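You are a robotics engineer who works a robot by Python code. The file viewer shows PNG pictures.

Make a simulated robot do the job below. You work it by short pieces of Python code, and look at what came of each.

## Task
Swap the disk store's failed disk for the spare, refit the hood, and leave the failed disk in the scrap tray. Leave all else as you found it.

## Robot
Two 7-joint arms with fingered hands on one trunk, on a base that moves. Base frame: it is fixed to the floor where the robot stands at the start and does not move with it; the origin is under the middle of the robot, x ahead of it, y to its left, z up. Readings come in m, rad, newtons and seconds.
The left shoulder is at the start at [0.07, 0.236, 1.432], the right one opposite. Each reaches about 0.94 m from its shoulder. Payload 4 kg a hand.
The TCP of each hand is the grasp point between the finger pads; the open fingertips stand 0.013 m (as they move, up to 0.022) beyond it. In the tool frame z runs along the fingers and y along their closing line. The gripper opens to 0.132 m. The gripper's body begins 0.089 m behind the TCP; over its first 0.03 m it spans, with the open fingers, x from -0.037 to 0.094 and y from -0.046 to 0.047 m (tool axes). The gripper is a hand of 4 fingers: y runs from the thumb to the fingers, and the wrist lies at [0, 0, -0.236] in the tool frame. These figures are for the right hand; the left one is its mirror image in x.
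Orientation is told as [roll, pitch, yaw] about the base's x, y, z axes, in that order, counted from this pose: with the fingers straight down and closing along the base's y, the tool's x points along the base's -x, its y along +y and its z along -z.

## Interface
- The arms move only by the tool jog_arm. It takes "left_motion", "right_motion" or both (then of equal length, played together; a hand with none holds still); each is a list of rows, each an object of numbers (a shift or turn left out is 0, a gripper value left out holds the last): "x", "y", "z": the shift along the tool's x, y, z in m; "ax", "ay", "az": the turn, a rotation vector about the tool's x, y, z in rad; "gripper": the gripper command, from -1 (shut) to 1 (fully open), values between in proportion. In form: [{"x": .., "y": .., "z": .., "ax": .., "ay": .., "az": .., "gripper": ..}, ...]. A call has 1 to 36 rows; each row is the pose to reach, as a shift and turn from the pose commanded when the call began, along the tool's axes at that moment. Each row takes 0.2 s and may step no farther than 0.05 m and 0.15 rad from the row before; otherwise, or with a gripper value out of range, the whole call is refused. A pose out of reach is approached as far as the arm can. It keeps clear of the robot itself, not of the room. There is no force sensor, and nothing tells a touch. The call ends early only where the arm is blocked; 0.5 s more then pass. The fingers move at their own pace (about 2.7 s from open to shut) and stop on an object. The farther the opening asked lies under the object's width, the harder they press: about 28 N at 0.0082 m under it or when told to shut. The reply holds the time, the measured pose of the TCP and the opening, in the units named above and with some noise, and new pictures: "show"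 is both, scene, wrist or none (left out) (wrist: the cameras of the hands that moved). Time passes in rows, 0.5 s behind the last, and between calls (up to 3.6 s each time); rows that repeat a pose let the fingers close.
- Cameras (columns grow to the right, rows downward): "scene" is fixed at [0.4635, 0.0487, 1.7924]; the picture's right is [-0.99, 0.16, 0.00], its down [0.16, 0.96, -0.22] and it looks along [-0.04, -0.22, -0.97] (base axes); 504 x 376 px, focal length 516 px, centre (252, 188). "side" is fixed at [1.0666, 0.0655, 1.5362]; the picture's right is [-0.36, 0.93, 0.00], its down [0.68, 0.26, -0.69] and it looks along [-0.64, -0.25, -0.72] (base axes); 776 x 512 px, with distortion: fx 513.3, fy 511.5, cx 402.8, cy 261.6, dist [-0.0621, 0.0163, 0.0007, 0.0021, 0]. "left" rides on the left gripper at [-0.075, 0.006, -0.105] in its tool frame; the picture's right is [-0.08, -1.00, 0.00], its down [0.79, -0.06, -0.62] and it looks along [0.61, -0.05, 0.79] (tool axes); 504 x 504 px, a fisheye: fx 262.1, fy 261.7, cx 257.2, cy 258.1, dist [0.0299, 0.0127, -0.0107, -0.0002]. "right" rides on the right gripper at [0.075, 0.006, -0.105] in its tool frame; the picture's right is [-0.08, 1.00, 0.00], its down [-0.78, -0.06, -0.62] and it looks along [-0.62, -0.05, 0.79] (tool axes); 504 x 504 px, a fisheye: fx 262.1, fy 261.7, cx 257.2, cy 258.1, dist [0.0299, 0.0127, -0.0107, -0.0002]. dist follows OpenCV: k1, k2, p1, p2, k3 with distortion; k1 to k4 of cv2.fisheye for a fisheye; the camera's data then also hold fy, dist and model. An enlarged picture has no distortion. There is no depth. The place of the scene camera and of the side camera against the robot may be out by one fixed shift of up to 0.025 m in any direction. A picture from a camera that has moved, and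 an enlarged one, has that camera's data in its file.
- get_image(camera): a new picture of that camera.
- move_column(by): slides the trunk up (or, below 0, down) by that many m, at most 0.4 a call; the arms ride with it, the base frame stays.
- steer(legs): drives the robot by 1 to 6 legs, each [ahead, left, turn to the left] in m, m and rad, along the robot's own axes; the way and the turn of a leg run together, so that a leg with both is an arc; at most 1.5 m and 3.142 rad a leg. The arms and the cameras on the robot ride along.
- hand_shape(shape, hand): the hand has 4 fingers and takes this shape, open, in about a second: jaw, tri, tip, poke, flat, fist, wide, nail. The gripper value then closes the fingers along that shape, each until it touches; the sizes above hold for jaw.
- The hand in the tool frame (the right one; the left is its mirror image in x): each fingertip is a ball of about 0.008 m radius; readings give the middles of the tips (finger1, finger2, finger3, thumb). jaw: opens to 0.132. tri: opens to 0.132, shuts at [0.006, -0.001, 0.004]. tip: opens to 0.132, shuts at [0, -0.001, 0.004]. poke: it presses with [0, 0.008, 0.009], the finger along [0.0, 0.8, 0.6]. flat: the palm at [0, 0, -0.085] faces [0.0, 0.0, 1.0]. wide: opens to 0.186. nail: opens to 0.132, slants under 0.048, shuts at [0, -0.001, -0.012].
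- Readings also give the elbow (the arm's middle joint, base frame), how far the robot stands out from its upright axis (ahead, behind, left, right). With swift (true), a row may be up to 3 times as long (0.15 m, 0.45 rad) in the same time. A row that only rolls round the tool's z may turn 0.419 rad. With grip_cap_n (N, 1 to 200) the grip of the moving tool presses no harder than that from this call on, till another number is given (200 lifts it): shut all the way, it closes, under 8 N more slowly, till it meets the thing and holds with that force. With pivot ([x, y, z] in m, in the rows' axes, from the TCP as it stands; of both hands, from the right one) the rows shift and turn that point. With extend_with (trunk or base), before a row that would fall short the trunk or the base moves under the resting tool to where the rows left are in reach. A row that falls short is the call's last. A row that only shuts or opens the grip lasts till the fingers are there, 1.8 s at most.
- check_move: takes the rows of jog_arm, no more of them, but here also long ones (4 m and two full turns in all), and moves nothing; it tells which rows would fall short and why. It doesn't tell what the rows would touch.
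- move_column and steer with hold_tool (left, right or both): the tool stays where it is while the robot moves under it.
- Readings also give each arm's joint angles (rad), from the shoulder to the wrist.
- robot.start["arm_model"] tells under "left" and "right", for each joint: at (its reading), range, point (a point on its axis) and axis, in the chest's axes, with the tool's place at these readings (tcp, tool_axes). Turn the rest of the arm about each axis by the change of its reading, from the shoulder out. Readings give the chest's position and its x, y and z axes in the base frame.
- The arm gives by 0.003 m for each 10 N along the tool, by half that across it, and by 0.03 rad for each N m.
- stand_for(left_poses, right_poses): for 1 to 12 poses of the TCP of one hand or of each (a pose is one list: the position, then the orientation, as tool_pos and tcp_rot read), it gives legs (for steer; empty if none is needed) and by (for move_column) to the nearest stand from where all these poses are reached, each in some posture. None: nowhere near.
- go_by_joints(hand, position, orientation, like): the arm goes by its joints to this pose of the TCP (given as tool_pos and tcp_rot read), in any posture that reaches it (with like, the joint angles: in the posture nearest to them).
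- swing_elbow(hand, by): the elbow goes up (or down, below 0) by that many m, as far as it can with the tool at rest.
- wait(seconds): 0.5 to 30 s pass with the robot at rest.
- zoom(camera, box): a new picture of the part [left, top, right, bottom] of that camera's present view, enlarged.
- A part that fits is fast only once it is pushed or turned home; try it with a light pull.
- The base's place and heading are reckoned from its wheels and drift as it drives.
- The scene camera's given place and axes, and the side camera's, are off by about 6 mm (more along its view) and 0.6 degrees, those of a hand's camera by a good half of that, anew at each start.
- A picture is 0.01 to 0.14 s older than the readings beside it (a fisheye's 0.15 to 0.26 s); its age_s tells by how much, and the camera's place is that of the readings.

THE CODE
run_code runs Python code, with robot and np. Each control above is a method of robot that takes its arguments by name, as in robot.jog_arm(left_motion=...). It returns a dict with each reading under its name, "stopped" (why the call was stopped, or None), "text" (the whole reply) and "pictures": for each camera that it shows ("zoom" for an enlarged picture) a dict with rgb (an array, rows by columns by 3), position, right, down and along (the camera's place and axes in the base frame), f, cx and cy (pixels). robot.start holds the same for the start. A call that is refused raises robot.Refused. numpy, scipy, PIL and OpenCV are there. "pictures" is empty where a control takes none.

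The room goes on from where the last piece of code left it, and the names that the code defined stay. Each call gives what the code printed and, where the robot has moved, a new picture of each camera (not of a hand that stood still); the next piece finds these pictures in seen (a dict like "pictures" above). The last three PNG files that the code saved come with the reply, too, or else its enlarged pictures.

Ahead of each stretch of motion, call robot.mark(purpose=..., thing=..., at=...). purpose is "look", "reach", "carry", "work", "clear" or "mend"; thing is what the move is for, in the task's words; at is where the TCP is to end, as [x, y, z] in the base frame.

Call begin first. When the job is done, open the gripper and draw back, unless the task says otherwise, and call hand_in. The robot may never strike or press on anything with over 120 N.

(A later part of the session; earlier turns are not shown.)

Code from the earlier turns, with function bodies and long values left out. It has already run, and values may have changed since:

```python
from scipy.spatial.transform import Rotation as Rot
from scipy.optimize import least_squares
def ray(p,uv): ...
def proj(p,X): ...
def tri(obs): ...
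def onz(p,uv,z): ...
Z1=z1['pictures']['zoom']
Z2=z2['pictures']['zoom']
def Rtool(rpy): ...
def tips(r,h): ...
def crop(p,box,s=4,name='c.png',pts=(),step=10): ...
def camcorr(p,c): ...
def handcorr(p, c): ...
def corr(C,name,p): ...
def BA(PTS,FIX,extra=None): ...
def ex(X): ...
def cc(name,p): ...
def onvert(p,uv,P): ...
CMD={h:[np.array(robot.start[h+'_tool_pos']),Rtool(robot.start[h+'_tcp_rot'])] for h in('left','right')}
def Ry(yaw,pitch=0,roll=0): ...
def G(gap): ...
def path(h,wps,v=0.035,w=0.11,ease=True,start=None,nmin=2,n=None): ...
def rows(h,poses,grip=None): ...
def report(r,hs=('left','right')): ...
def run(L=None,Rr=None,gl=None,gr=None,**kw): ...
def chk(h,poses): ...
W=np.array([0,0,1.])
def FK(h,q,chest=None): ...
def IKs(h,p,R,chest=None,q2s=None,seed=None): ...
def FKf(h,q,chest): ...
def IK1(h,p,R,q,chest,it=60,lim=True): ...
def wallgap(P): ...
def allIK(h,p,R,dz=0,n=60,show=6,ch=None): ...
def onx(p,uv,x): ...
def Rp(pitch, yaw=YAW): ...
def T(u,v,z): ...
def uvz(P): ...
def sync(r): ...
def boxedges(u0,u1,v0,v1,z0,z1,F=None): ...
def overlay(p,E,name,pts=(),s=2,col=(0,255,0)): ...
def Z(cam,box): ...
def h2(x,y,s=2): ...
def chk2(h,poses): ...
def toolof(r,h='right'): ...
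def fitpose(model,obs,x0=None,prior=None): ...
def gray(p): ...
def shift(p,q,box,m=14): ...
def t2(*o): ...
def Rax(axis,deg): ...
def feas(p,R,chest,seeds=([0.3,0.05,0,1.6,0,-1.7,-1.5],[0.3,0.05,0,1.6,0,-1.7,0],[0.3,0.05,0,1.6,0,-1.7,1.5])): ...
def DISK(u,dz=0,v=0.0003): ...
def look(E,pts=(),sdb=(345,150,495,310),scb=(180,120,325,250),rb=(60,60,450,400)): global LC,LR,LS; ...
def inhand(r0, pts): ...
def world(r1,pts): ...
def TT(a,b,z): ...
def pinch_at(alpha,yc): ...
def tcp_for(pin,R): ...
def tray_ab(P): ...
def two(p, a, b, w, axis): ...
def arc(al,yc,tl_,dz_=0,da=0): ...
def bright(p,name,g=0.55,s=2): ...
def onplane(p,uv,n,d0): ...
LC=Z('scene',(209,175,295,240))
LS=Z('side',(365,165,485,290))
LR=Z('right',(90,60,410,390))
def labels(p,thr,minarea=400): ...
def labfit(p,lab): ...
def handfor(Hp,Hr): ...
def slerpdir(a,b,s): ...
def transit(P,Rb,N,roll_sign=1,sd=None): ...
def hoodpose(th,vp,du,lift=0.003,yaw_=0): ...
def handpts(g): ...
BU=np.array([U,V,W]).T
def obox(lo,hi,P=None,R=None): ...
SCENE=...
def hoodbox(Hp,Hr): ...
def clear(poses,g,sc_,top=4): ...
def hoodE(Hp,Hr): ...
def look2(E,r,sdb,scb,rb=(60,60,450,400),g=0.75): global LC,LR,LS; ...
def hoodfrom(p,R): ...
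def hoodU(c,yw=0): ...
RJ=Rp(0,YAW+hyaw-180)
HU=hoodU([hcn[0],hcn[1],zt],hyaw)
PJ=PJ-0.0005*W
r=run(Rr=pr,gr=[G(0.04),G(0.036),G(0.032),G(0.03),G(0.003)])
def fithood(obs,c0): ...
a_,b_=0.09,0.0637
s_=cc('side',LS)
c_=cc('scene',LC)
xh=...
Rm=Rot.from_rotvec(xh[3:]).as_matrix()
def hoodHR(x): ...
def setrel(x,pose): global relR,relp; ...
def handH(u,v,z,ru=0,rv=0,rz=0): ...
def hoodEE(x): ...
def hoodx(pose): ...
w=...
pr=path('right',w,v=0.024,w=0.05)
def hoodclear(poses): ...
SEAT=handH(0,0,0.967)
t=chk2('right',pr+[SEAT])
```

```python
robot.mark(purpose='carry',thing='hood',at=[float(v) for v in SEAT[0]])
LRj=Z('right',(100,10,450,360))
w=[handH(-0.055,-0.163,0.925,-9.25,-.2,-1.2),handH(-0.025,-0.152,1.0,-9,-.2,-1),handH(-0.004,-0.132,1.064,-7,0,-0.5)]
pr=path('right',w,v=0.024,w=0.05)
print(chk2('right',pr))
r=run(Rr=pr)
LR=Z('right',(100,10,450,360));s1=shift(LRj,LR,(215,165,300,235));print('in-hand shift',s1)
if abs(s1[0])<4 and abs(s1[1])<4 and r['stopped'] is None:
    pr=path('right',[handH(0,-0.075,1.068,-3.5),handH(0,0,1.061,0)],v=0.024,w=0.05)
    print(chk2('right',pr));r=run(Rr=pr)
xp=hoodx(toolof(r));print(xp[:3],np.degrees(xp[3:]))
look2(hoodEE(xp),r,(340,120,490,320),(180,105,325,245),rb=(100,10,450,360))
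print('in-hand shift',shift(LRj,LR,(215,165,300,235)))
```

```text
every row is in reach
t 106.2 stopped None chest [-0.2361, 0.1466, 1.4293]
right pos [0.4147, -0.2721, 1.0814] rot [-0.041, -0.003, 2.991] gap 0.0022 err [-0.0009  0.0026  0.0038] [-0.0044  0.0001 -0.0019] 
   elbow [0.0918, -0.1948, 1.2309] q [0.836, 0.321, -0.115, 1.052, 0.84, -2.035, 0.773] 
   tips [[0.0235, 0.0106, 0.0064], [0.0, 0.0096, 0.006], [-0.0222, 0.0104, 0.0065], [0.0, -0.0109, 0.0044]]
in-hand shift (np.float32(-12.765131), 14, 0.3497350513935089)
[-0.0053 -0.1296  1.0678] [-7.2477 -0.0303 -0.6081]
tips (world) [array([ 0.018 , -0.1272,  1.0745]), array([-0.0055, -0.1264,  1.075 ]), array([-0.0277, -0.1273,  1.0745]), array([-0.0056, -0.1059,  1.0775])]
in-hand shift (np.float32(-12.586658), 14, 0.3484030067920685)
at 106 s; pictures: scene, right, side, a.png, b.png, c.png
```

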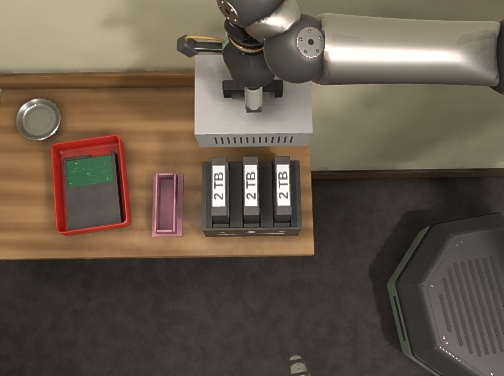

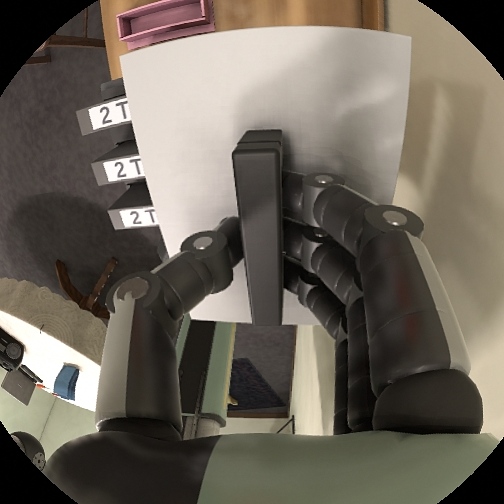

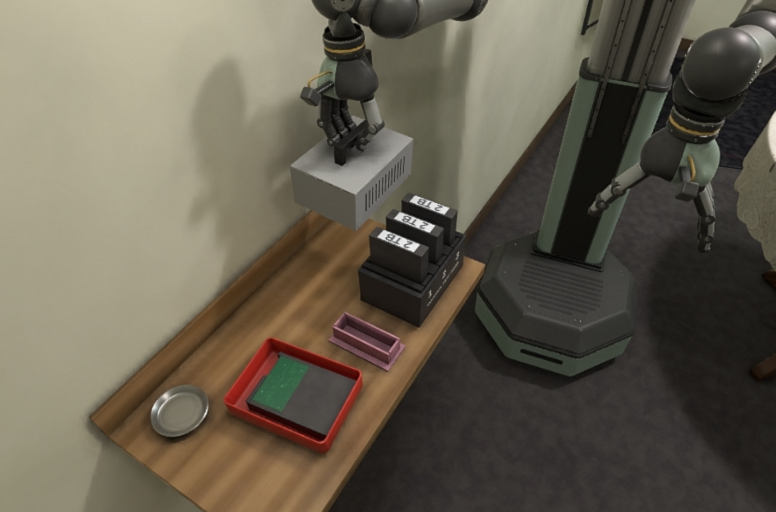

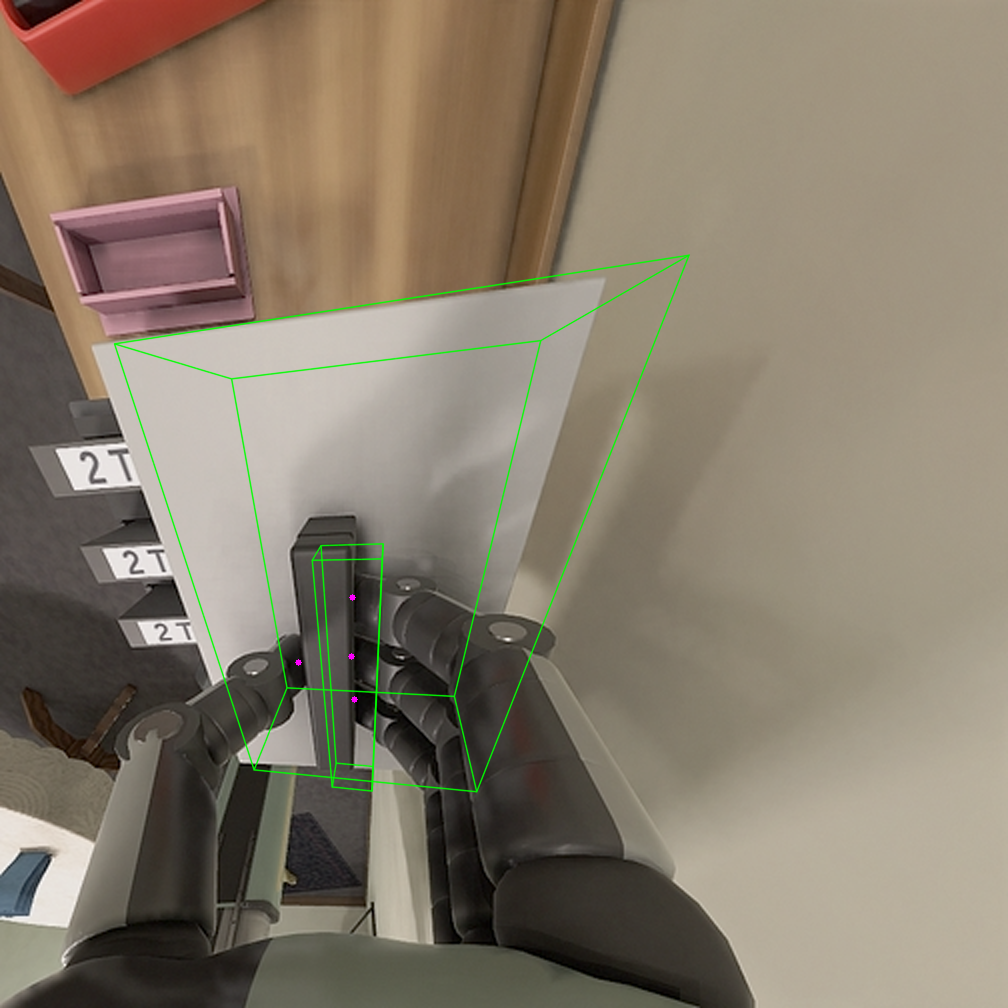

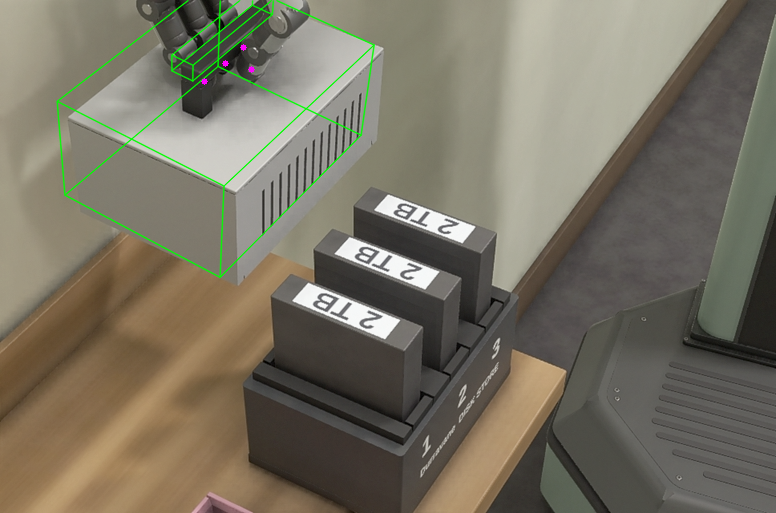

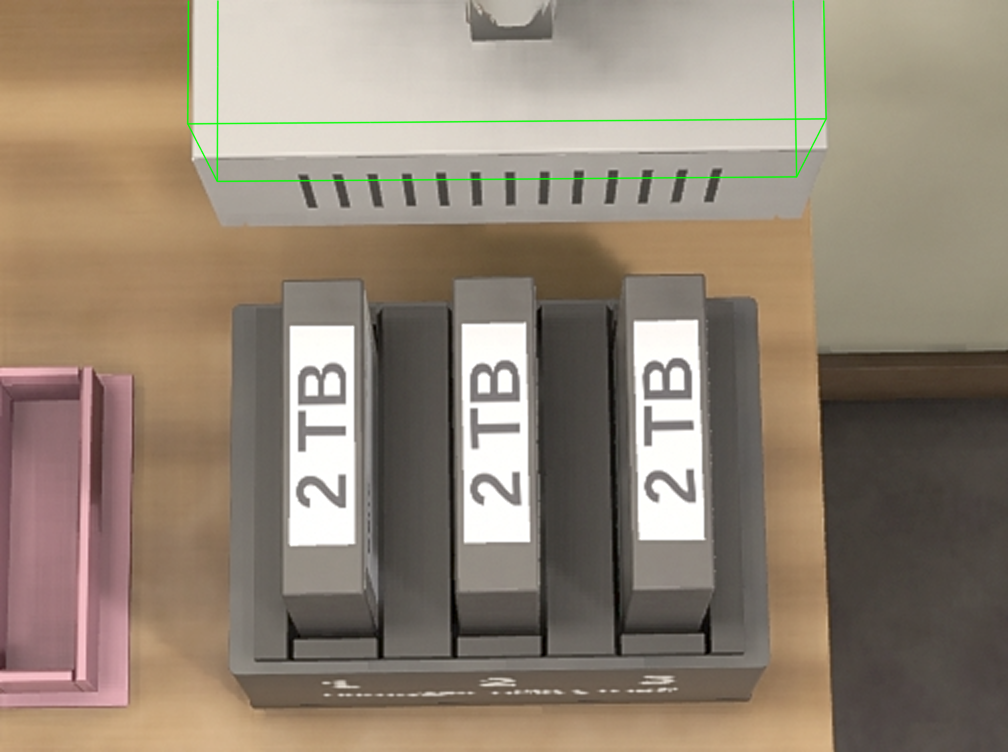

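```python
HS=Z('side',(275,115,430,245));HC=Z('scene',(180,45,325,160))
bright(HS,'b.png',g=0.9);bright(HC,'c.png',g=0.9)
HRz=Z('right',(170,120,360,340));bright(HRz,'a.png',g=0.7)
```

```text
at 106 s; pictures: b.png, c.png, a.png
```

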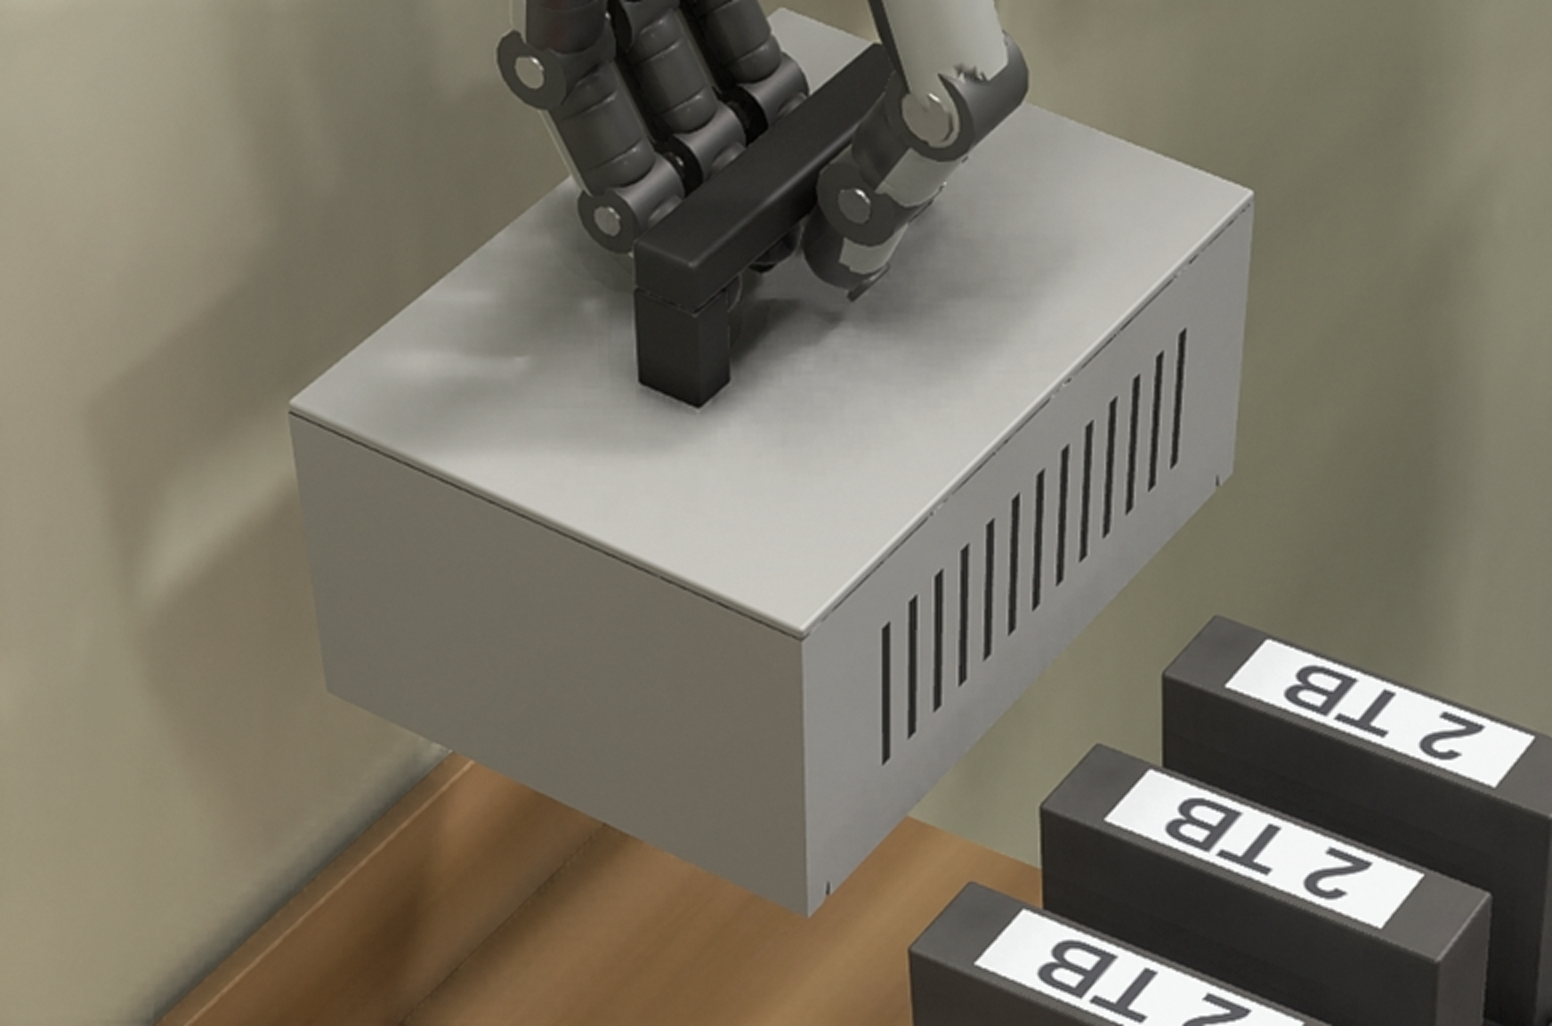

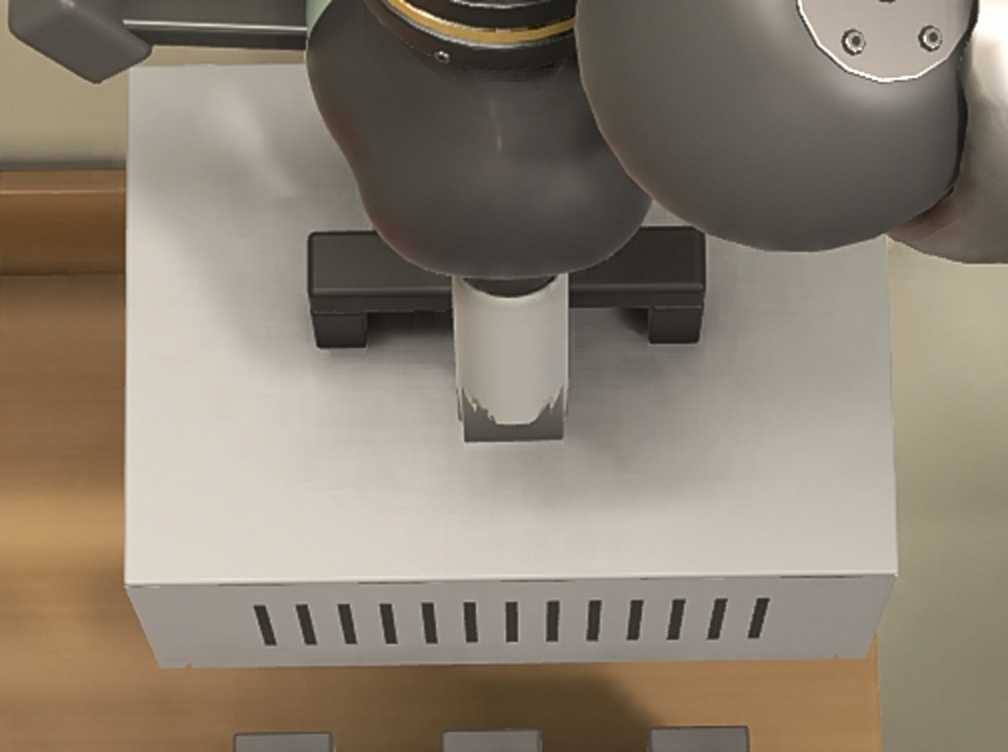

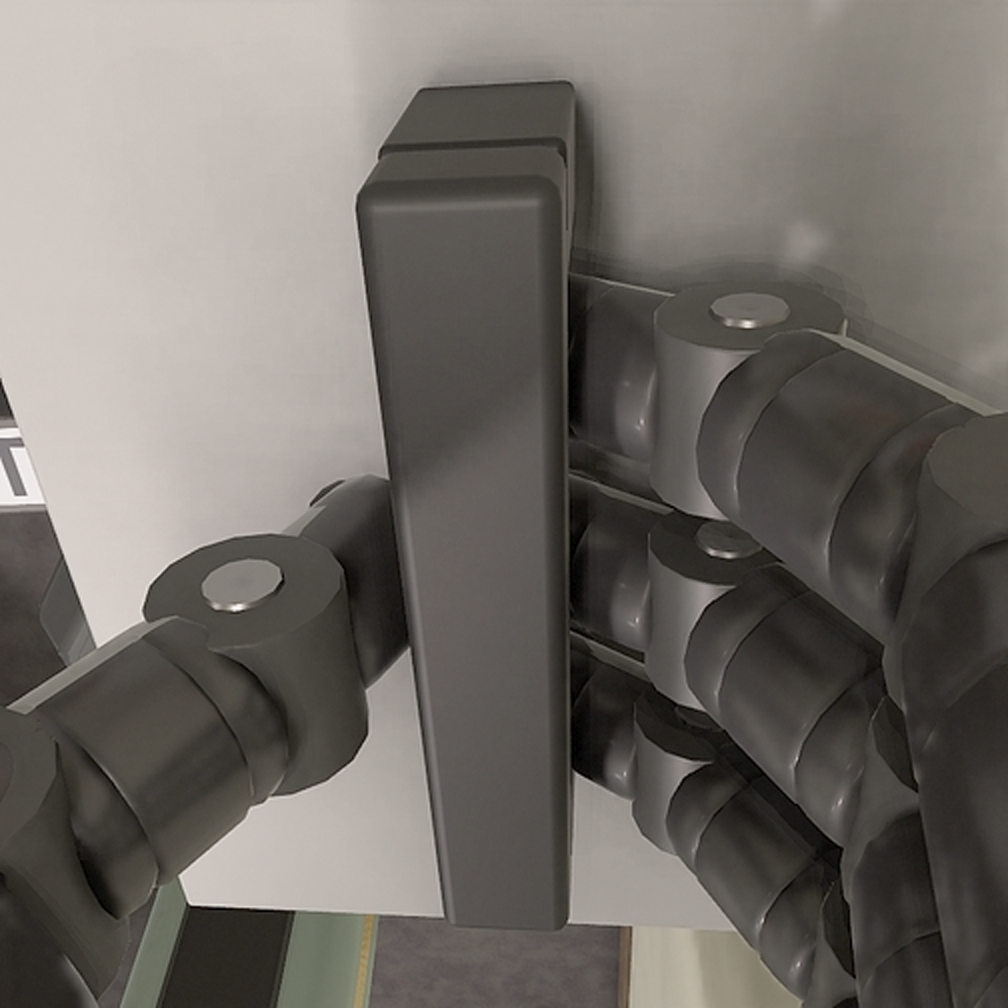

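```python
s_=cc('side',HS);c_=cc('scene',HC)
xh=fithood([(s_,(a_,-b_,0),h2(289,404)),(s_,(a_,b_,0),h2(803,629)),(s_,(-a_,b_,0),h2(1253,190)),(s_,(a_,-b_,-.08),h2(327,690)),(s_,(a_,b_,-.08),h2(808,917)),(s_,(-a_,b_,-.08),h2(1232,472)),
 (c_,(a_,b_,0),h2(123,581)),(c_,(-a_,b_,0),h2(898,571)),(c_,(a_,b_,-.08),h2(161,668)),(c_,(-a_,b_,-.08),h2(867,657)),(c_,(a_,-b_,0),h2(128,66))],[-0.005,-0.12,1.06])
Rm=Rot.from_rotvec(xh[3:]).as_matrix()
print('rim corners',[xh[:3]+Rm@np.array([su*a_,sv*b_,-.08]) for su in(1,-1) for sv in(1,-1)],'bar bottom',xh[:3]+Rm@np.array([0,0,0.024]))
# the seat, from the first pictures, in the same frame
x_seat=fithood([(cc('side',Z2),(a_,-b_,0),(266,167)),(cc('side',Z2),(-a_,-b_,0),(398,27)),(cc('side',Z2),(-a_,b_,0),(547,84)),(cc('side',Z2),(a_,b_,0),(429,233)),
 (cc('scene',Z1),(a_,-b_,0),(71.5,59)),(cc('scene',Z1),(-a_,-b_,0),(404,53.5)),(cc('scene',Z1),(-a_,b_,0),(413,287)),(cc('scene',Z1),(a_,b_,0),(69,291.5))],[0,0,0.967])
```

```text
top centre [-0.0056 -0.1218  1.0627] rot deg (u,v,z) [-3.7758  0.3672 -0.3201] res [ 1.5 -0.7  0.1  1.1  1.   0.4  2.5  0.9  0.5  0.2 -0.1  0.4 -0.6 -0.4
  0.8 -1.2 -0.7 -1.4 -0.5 -1.  -1.4 -2.1]
rim corners [array([ 0.0842, -0.064 ,  0.9781]), array([ 0.0835, -0.1912,  0.9865]), array([-0.0958, -0.063 ,  0.9792]), array([-0.0965, -0.1901,  0.9876])] bar bottom [-0.0055 -0.1202  1.0866]
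top centre [-0.0002 -0.0003  0.9661] rot deg (u,v,z) [-0.1299 -0.4051 -0.1809] res [-0.  -1.3 -1.1  1.4 -0.5 -1.6 -0.5  1.5 -0.5 -0.5  0.8  0.7  0.9  0.4
 -0.4  0.7]
at 106 s; pictures: none, as the robot has not moved
```

```python
setrel(xh,toolof(r))
LRj=Z('right',(100,10,450,360))
pr=path('right',[handH(-0.002,-0.07,1.062,-2,0.1,-0.2),handH(0,-0.001,1.057,0,0,-0.18)],v=0.022,w=0.05)
print(hoodclear(pr));t=chk2('right',pr);print(t)
if 'every' in t:
    r=run(Rr=pr)
    LR=Z('right',(100,10,450,360));print('in-hand shift',shift(LRj,LR,(150,245,200,300)))
    xp=hoodx(toolof(r));print(xp[:3],np.degrees(xp[3:]))
    HS=Z('side',(340,135,490,285));HC=Z('scene',(185,120,320,245))
    bright(HS,'b.png',g=0.8);bright(HC,'c.png',g=0.8)
```

```text
[0.016, 0.016, 0.017, 0.018, 0.018, 0.017, 0.017, 0.019]
every row is in reach
t 108.3 stopped None chest [-0.2364, 0.1472, 1.4308]
right pos [0.4383, -0.1536, 1.0789] rot [-0.101, 0.003, 2.995] gap 0.0026 err [-0.0005  0.0013  0.003 ] [-0.0056  0.0019  0.0016] 
   elbow [0.103, -0.1357, 1.224] q [0.838, 0.15, -0.15, 1.089, 0.789, -2.014, 0.972] 
   tips [[0.0229, 0.011, 0.0058], [0.0, 0.0096, 0.006], [-0.0222, 0.0104, 0.0065], [0.0, -0.0109, 0.0044]]
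in-hand shift (np.float32(0.099514656), np.float32(0.06829351), 0.940779983997345)
[-0.0007  0.      1.06  ] [-0.3351  0.0548 -0.0903]
at 108 s; pictures: scene, right, side, b.png, c.png
```

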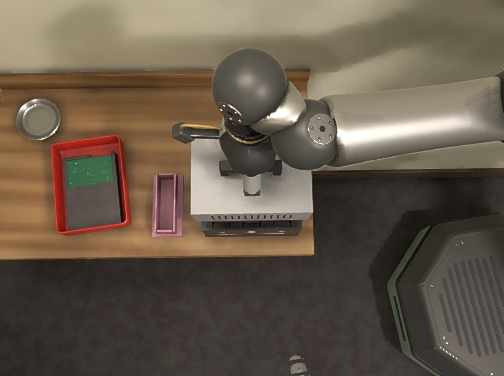

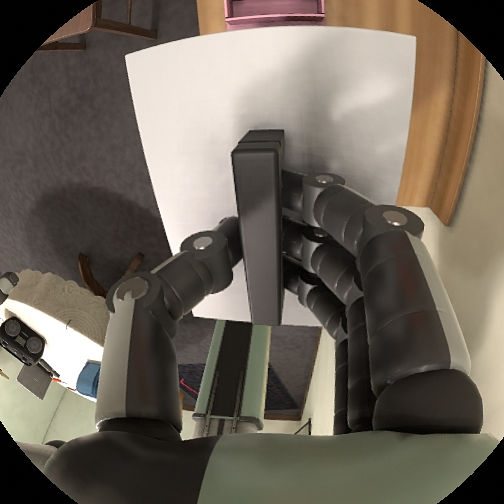

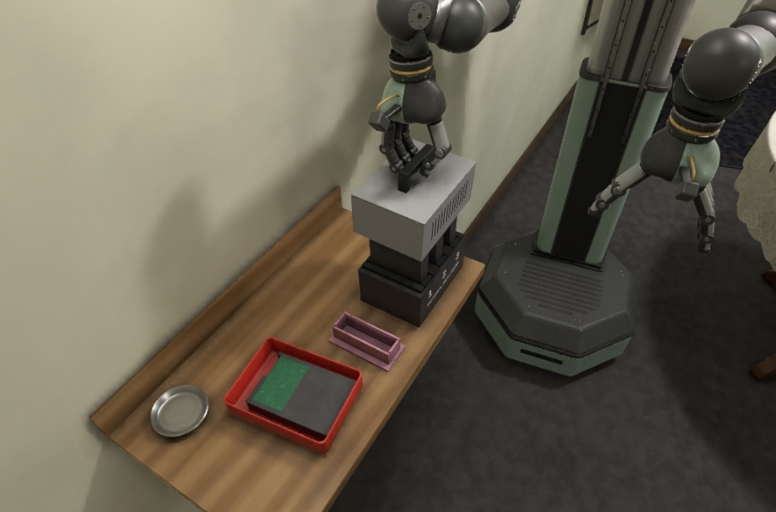

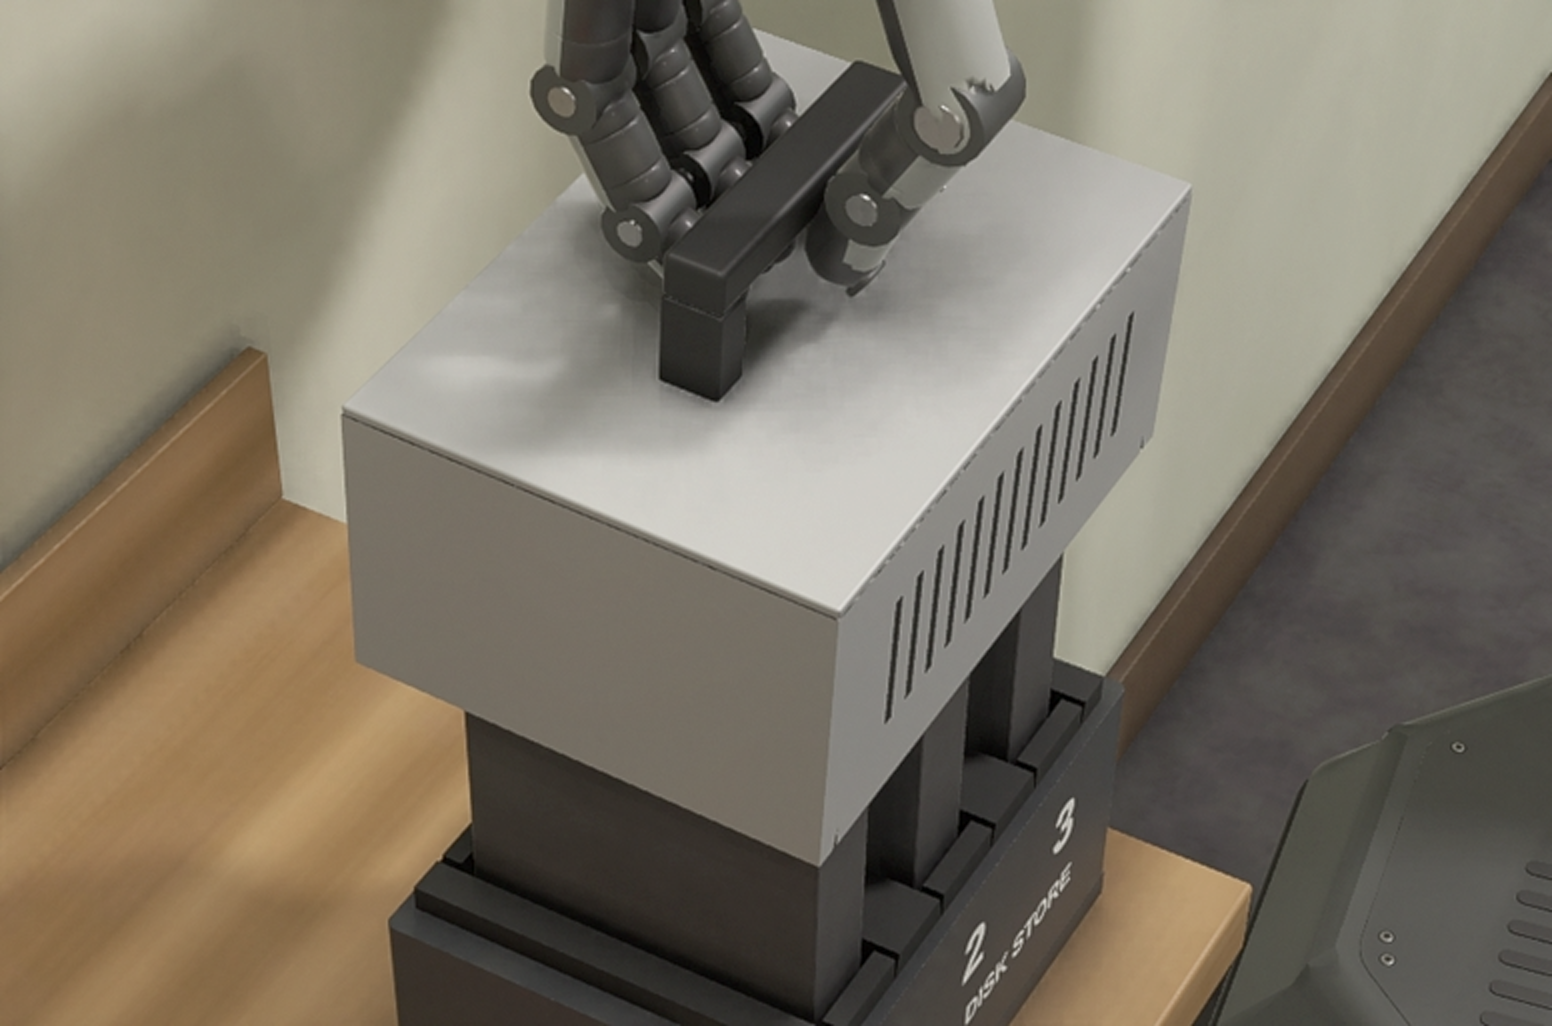

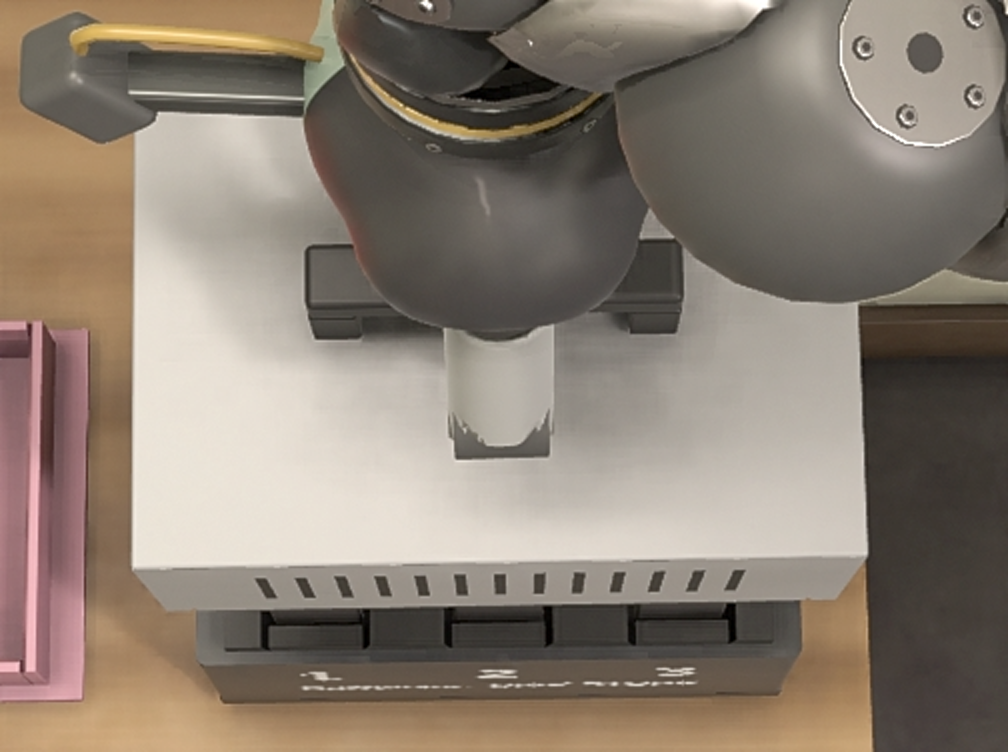

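```python
s_=cc('side',HS);c_=cc('scene',HC)
xh=fithood([(s_,(a_,-b_,0),h2(342,407)),(s_,(a_,b_,0),h2(838,610)),(s_,(-a_,b_,0),h2(1191,184)),(s_,(a_,-b_,-.08),h2(355,660)),(s_,(a_,b_,-.08),h2(820,866)),(s_,(-a_,b_,-.08),h2(1152,436)),
 (c_,(a_,b_,0),h2(131,570)),(c_,(-a_,b_,0),h2(868,554)),(c_,(a_,b_,-.08),h2(165,612)),(c_,(-a_,b_,-.08),h2(838,599))],[0,0,1.06])
setrel(xh,toolof(r))
if np.abs(xh[:2]).max()<0.006 and np.abs(np.degrees(xh[3:])).max()<3:
    tg=dict(ru=0,rv=0,rz=-0.18)
    pr=path('right',[handH(0,-0.001,1.04,**tg),handH(0,-0.001,0.981,**tg)],v=0.018,w=0.05)
    t=chk2('right',pr);print(t)
    if 'every' in t:
        r=run(Rr=pr)
        LR=Z('right',(100,10,450,360));print('in-hand shift',shift(LRj,LR,(150,245,200,300)))
        xp=hoodx(toolof(r));print(xp[:3],np.degrees(xp[3:]))
        HS=Z('side',(345,170,480,315));HC=Z('scene',(190,138,315,242))
        bright(HS,'b.png',g=0.7);bright(HC,'c.png',g=0.7)
```

```text
top centre [-0.0004  0.001   1.0585] rot deg (u,v,z) [-2.0286  0.0671  0.0016] res [ 1.1 -0.6  0.9  0.8  0.4 -0.1  1.8  0.8 -0.7 -0.3 -0.8 -0.3 -1.1 -1.6
  0.6 -0.4  0.1 -0.5 -1.  -0.2]
every row is in reach
t 110.1 stopped None chest [-0.2366, 0.1472, 1.4308]
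right pos [0.4365, -0.1543, 1.0022] rot [-0.138, 0.009, 2.996] gap 0.0025 err [-0.0017  0.0021  0.0008] [ 0.0009 -0.0046  0.0043] 
   elbow [0.0914, -0.1095, 1.206] q [0.78, 0.063, 0.026, 0.979, 0.778, -1.801, 0.888] 
   tips [[0.0229, 0.011, 0.0058], [0.0001, 0.0105, 0.0062], [-0.0222, 0.0104, 0.0065], [0.0, -0.0109, 0.0044]]
in-hand shift (np.float32(0.25667864), np.float32(0.051560298), 0.953041672706604)
[-0.0019  0.0008  0.9818] [ 0.0949 -0.2545  0.0671]
at 110 s; pictures: scene, right, side, b.png, c.png
```

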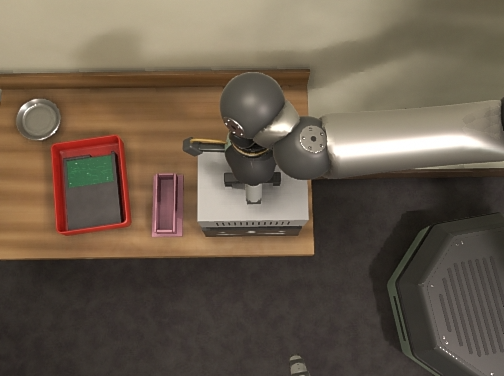

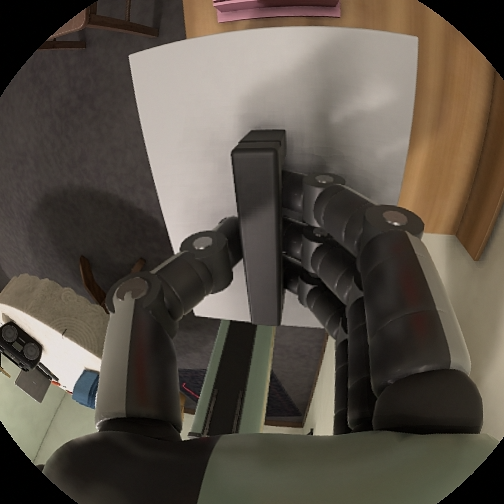

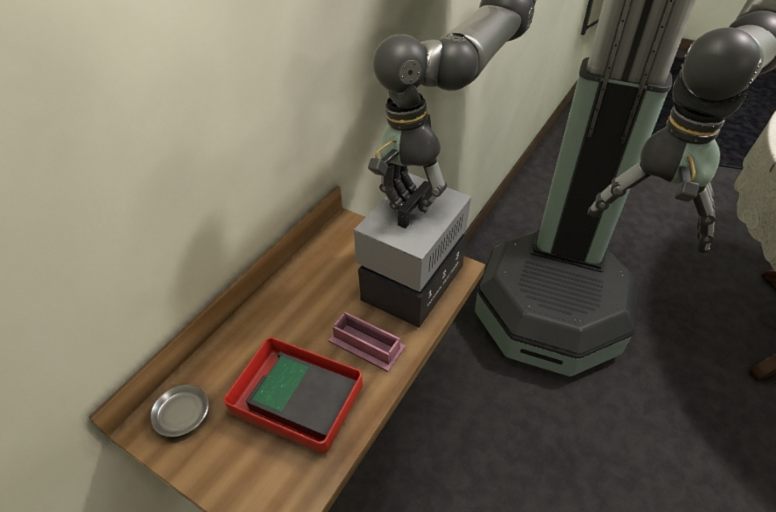

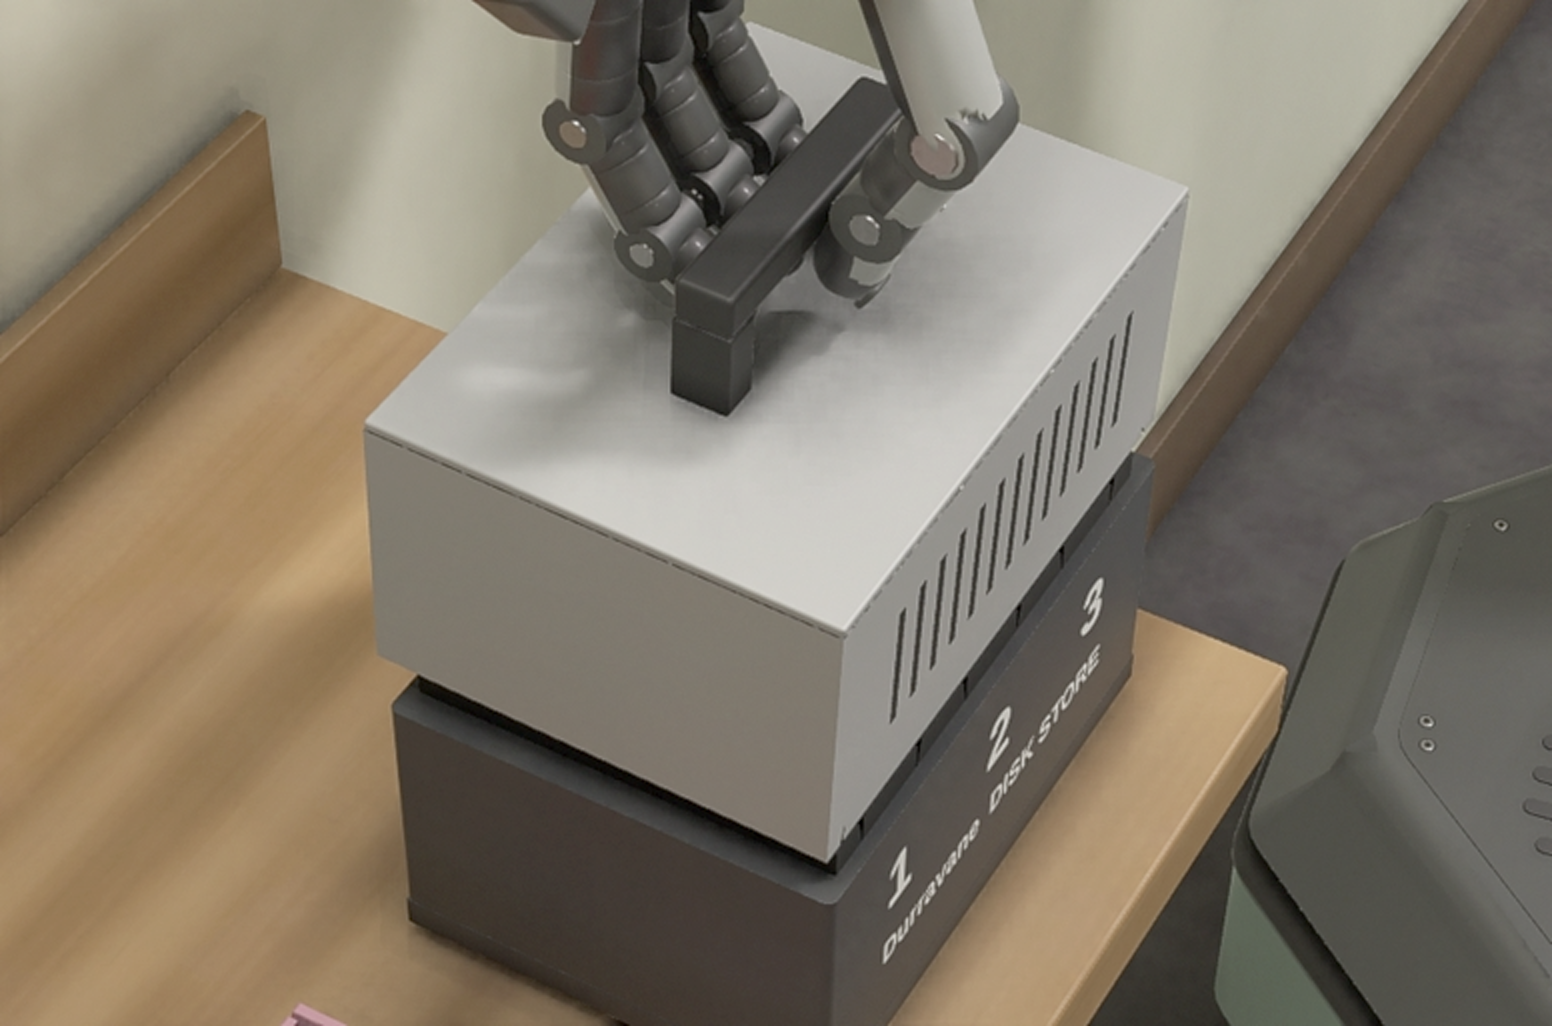

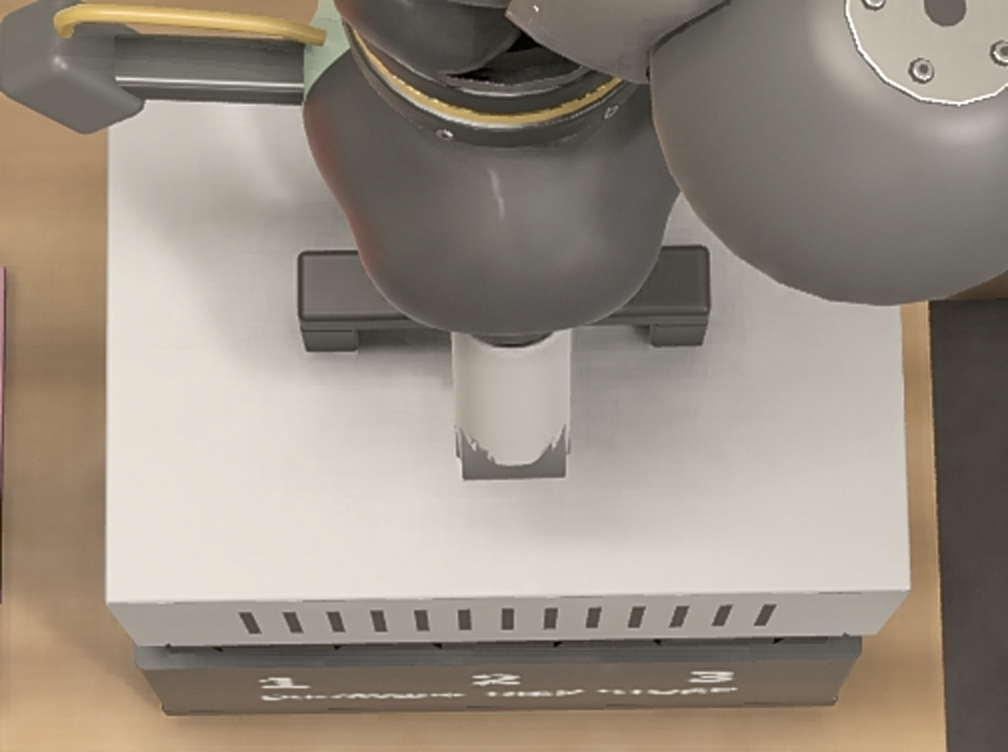

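```python
print(x_seat)
print(CMD['right'])
print(toolof(r))
```

```text
[-0.0002 -0.0003  0.9661 -0.0023 -0.0071 -0.0032]
[array([ 0.4382, -0.1564,  1.0014]), array([[ 0.9888, -0.1473,  0.0248],
       [-0.1493, -0.9797,  0.1338],
       [ 0.0045, -0.136 , -0.9907]])]
(array([ 0.4365, -0.1543,  1.0022]), array([[ 0.9894, -0.1425,  0.0288],
       [-0.1451, -0.9802,  0.1348],
       [ 0.009 , -0.1376, -0.9905]]))
at 110 s; pictures: none, as the robot has not moved
```

```python
ps=cc('side',HS);pc=cc('scene',HC)
a,b=a_,b_
obs=[(ps,(a,-b,0),h2(364,424)),(ps,(a,b,0),h2(846,631)),(ps,(-a,b,0),h2(1188,188)),(ps,(a,-b,-.08),h2(377,655)),(ps,(a,b,-.08),h2(828,864)),(ps,(-a,b,-.08),h2(1153,421)),
(pc,(a,b,0),h2(106,602)),(pc,(-a,b,0),h2(910,589)),(pc,(a,b,-.08),h2(136,646)),(pc,(-a,b,-.08),h2(876,633))]
obs=[(p,m,np.array(q)) for p,m,q in obs]
xh=fithood(obs,[0,0,0.98])
print('pred from reading',hoodx(toolof(r)))
print('pred from cmd',hoodx(CMD['right']))
overlay(cc('side',bright(HS,'tmp.png',0.75) if False else HS),hoodEE(xh),'b.png',[],s=2)
overlay(cc('scene',HC),hoodEE(xh),'c.png',[],s=2)
```

```text
top centre [-0.0023 -0.0014  0.9817] rot deg (u,v,z) [-1.7697 -0.1796  0.0295] res [ 0.8 -0.7 -1.1  0.3 -0.5  0.5  0.8  0.5 -1.5 -1.  -1.7 -0.3 -1.5  0.7
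  1.2 -0.2  0.7  1.5  0.5  1.2]
pred from reading [-0.0019  0.0008  0.9818  0.0017 -0.0044  0.0012]
pred from cmd [ 0.     -0.001   0.981   0.     -0.     -0.0031]
at 110 s; pictures: b.png, c.png
```

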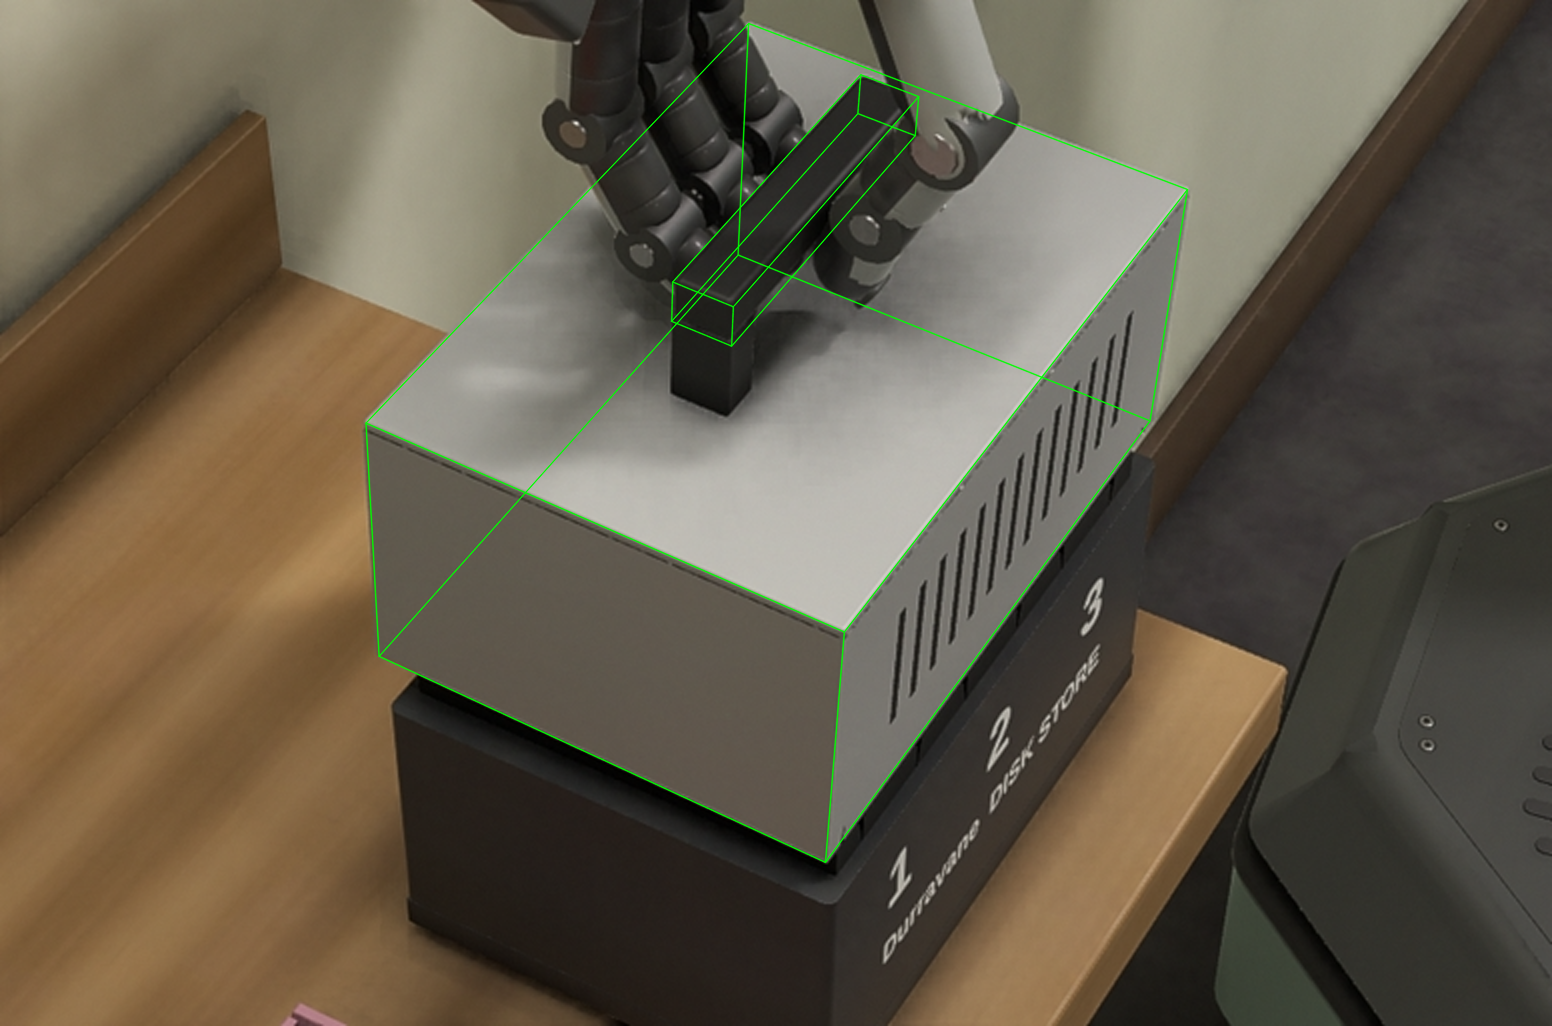

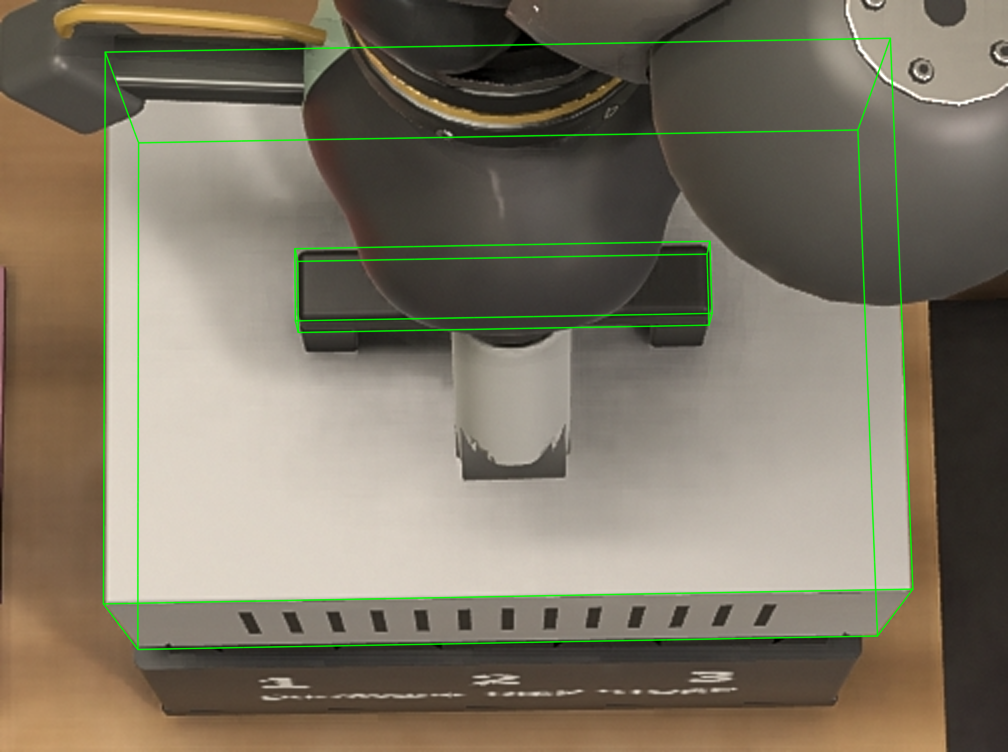

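```python
setrel(xh,toolof(r))
off=hoodx(toolof(r))-hoodx(CMD['right'])
print('off',off)
tg=handH(0.0002-off[0],-0.0003-off[1],0.9760-off[2],ru=-0.1-np.degrees(off[3]),rv=-0.1-np.degrees(off[4]),rz=-0.18-np.degrees(off[5]))
print(tg[0]-CMD['right'][0])
robot.mark(purpose='carry',thing='hood',at=list(map(float,handH(0.0002,-0.0003,0.966)[0])))
ps_=path('right',[tg],n=3)
r=run(Rr=ps_)
print(hoodx(toolof(r)))
HS=Z('side',(320,170,490,380));HC=Z('scene',(180,130,330,250))
xp=hoodx(toolof(r))
overlay(cc('side',HS),hoodEE(xp),'b.png',[],s=2)
overlay(cc('scene',HC),hoodEE(xp),'c.png',[],s=2)
```

```text
off [-0.0019  0.0018  0.0008  0.0017 -0.0045  0.0042]
[ 0.0025  0.0001 -0.0056]
t 111.0 stopped None chest [-0.2364, 0.1472, 1.4308]
right pos [0.4405, -0.1549, 0.9973] rot [-0.162, 0.005, 2.989] gap 0.0025 err [-0.0003  0.0014  0.0015] [-0.0037 -0.001   0.0011] 
   elbow [0.098, -0.1072, 1.2078] q [0.796, 0.047, 0.079, 0.941, 0.764, -1.773, 0.88] 
   tips [[0.0229, 0.011, 0.0058], [0.0001, 0.0105, 0.0062], [-0.0222, 0.0104, 0.0065], [0.0, -0.0109, 0.0044]]
[ 0.0017 -0.0009  0.9767 -0.0069  0.0012 -0.0063]
at 111 s; pictures: scene, right, side, b.png, c.png
```

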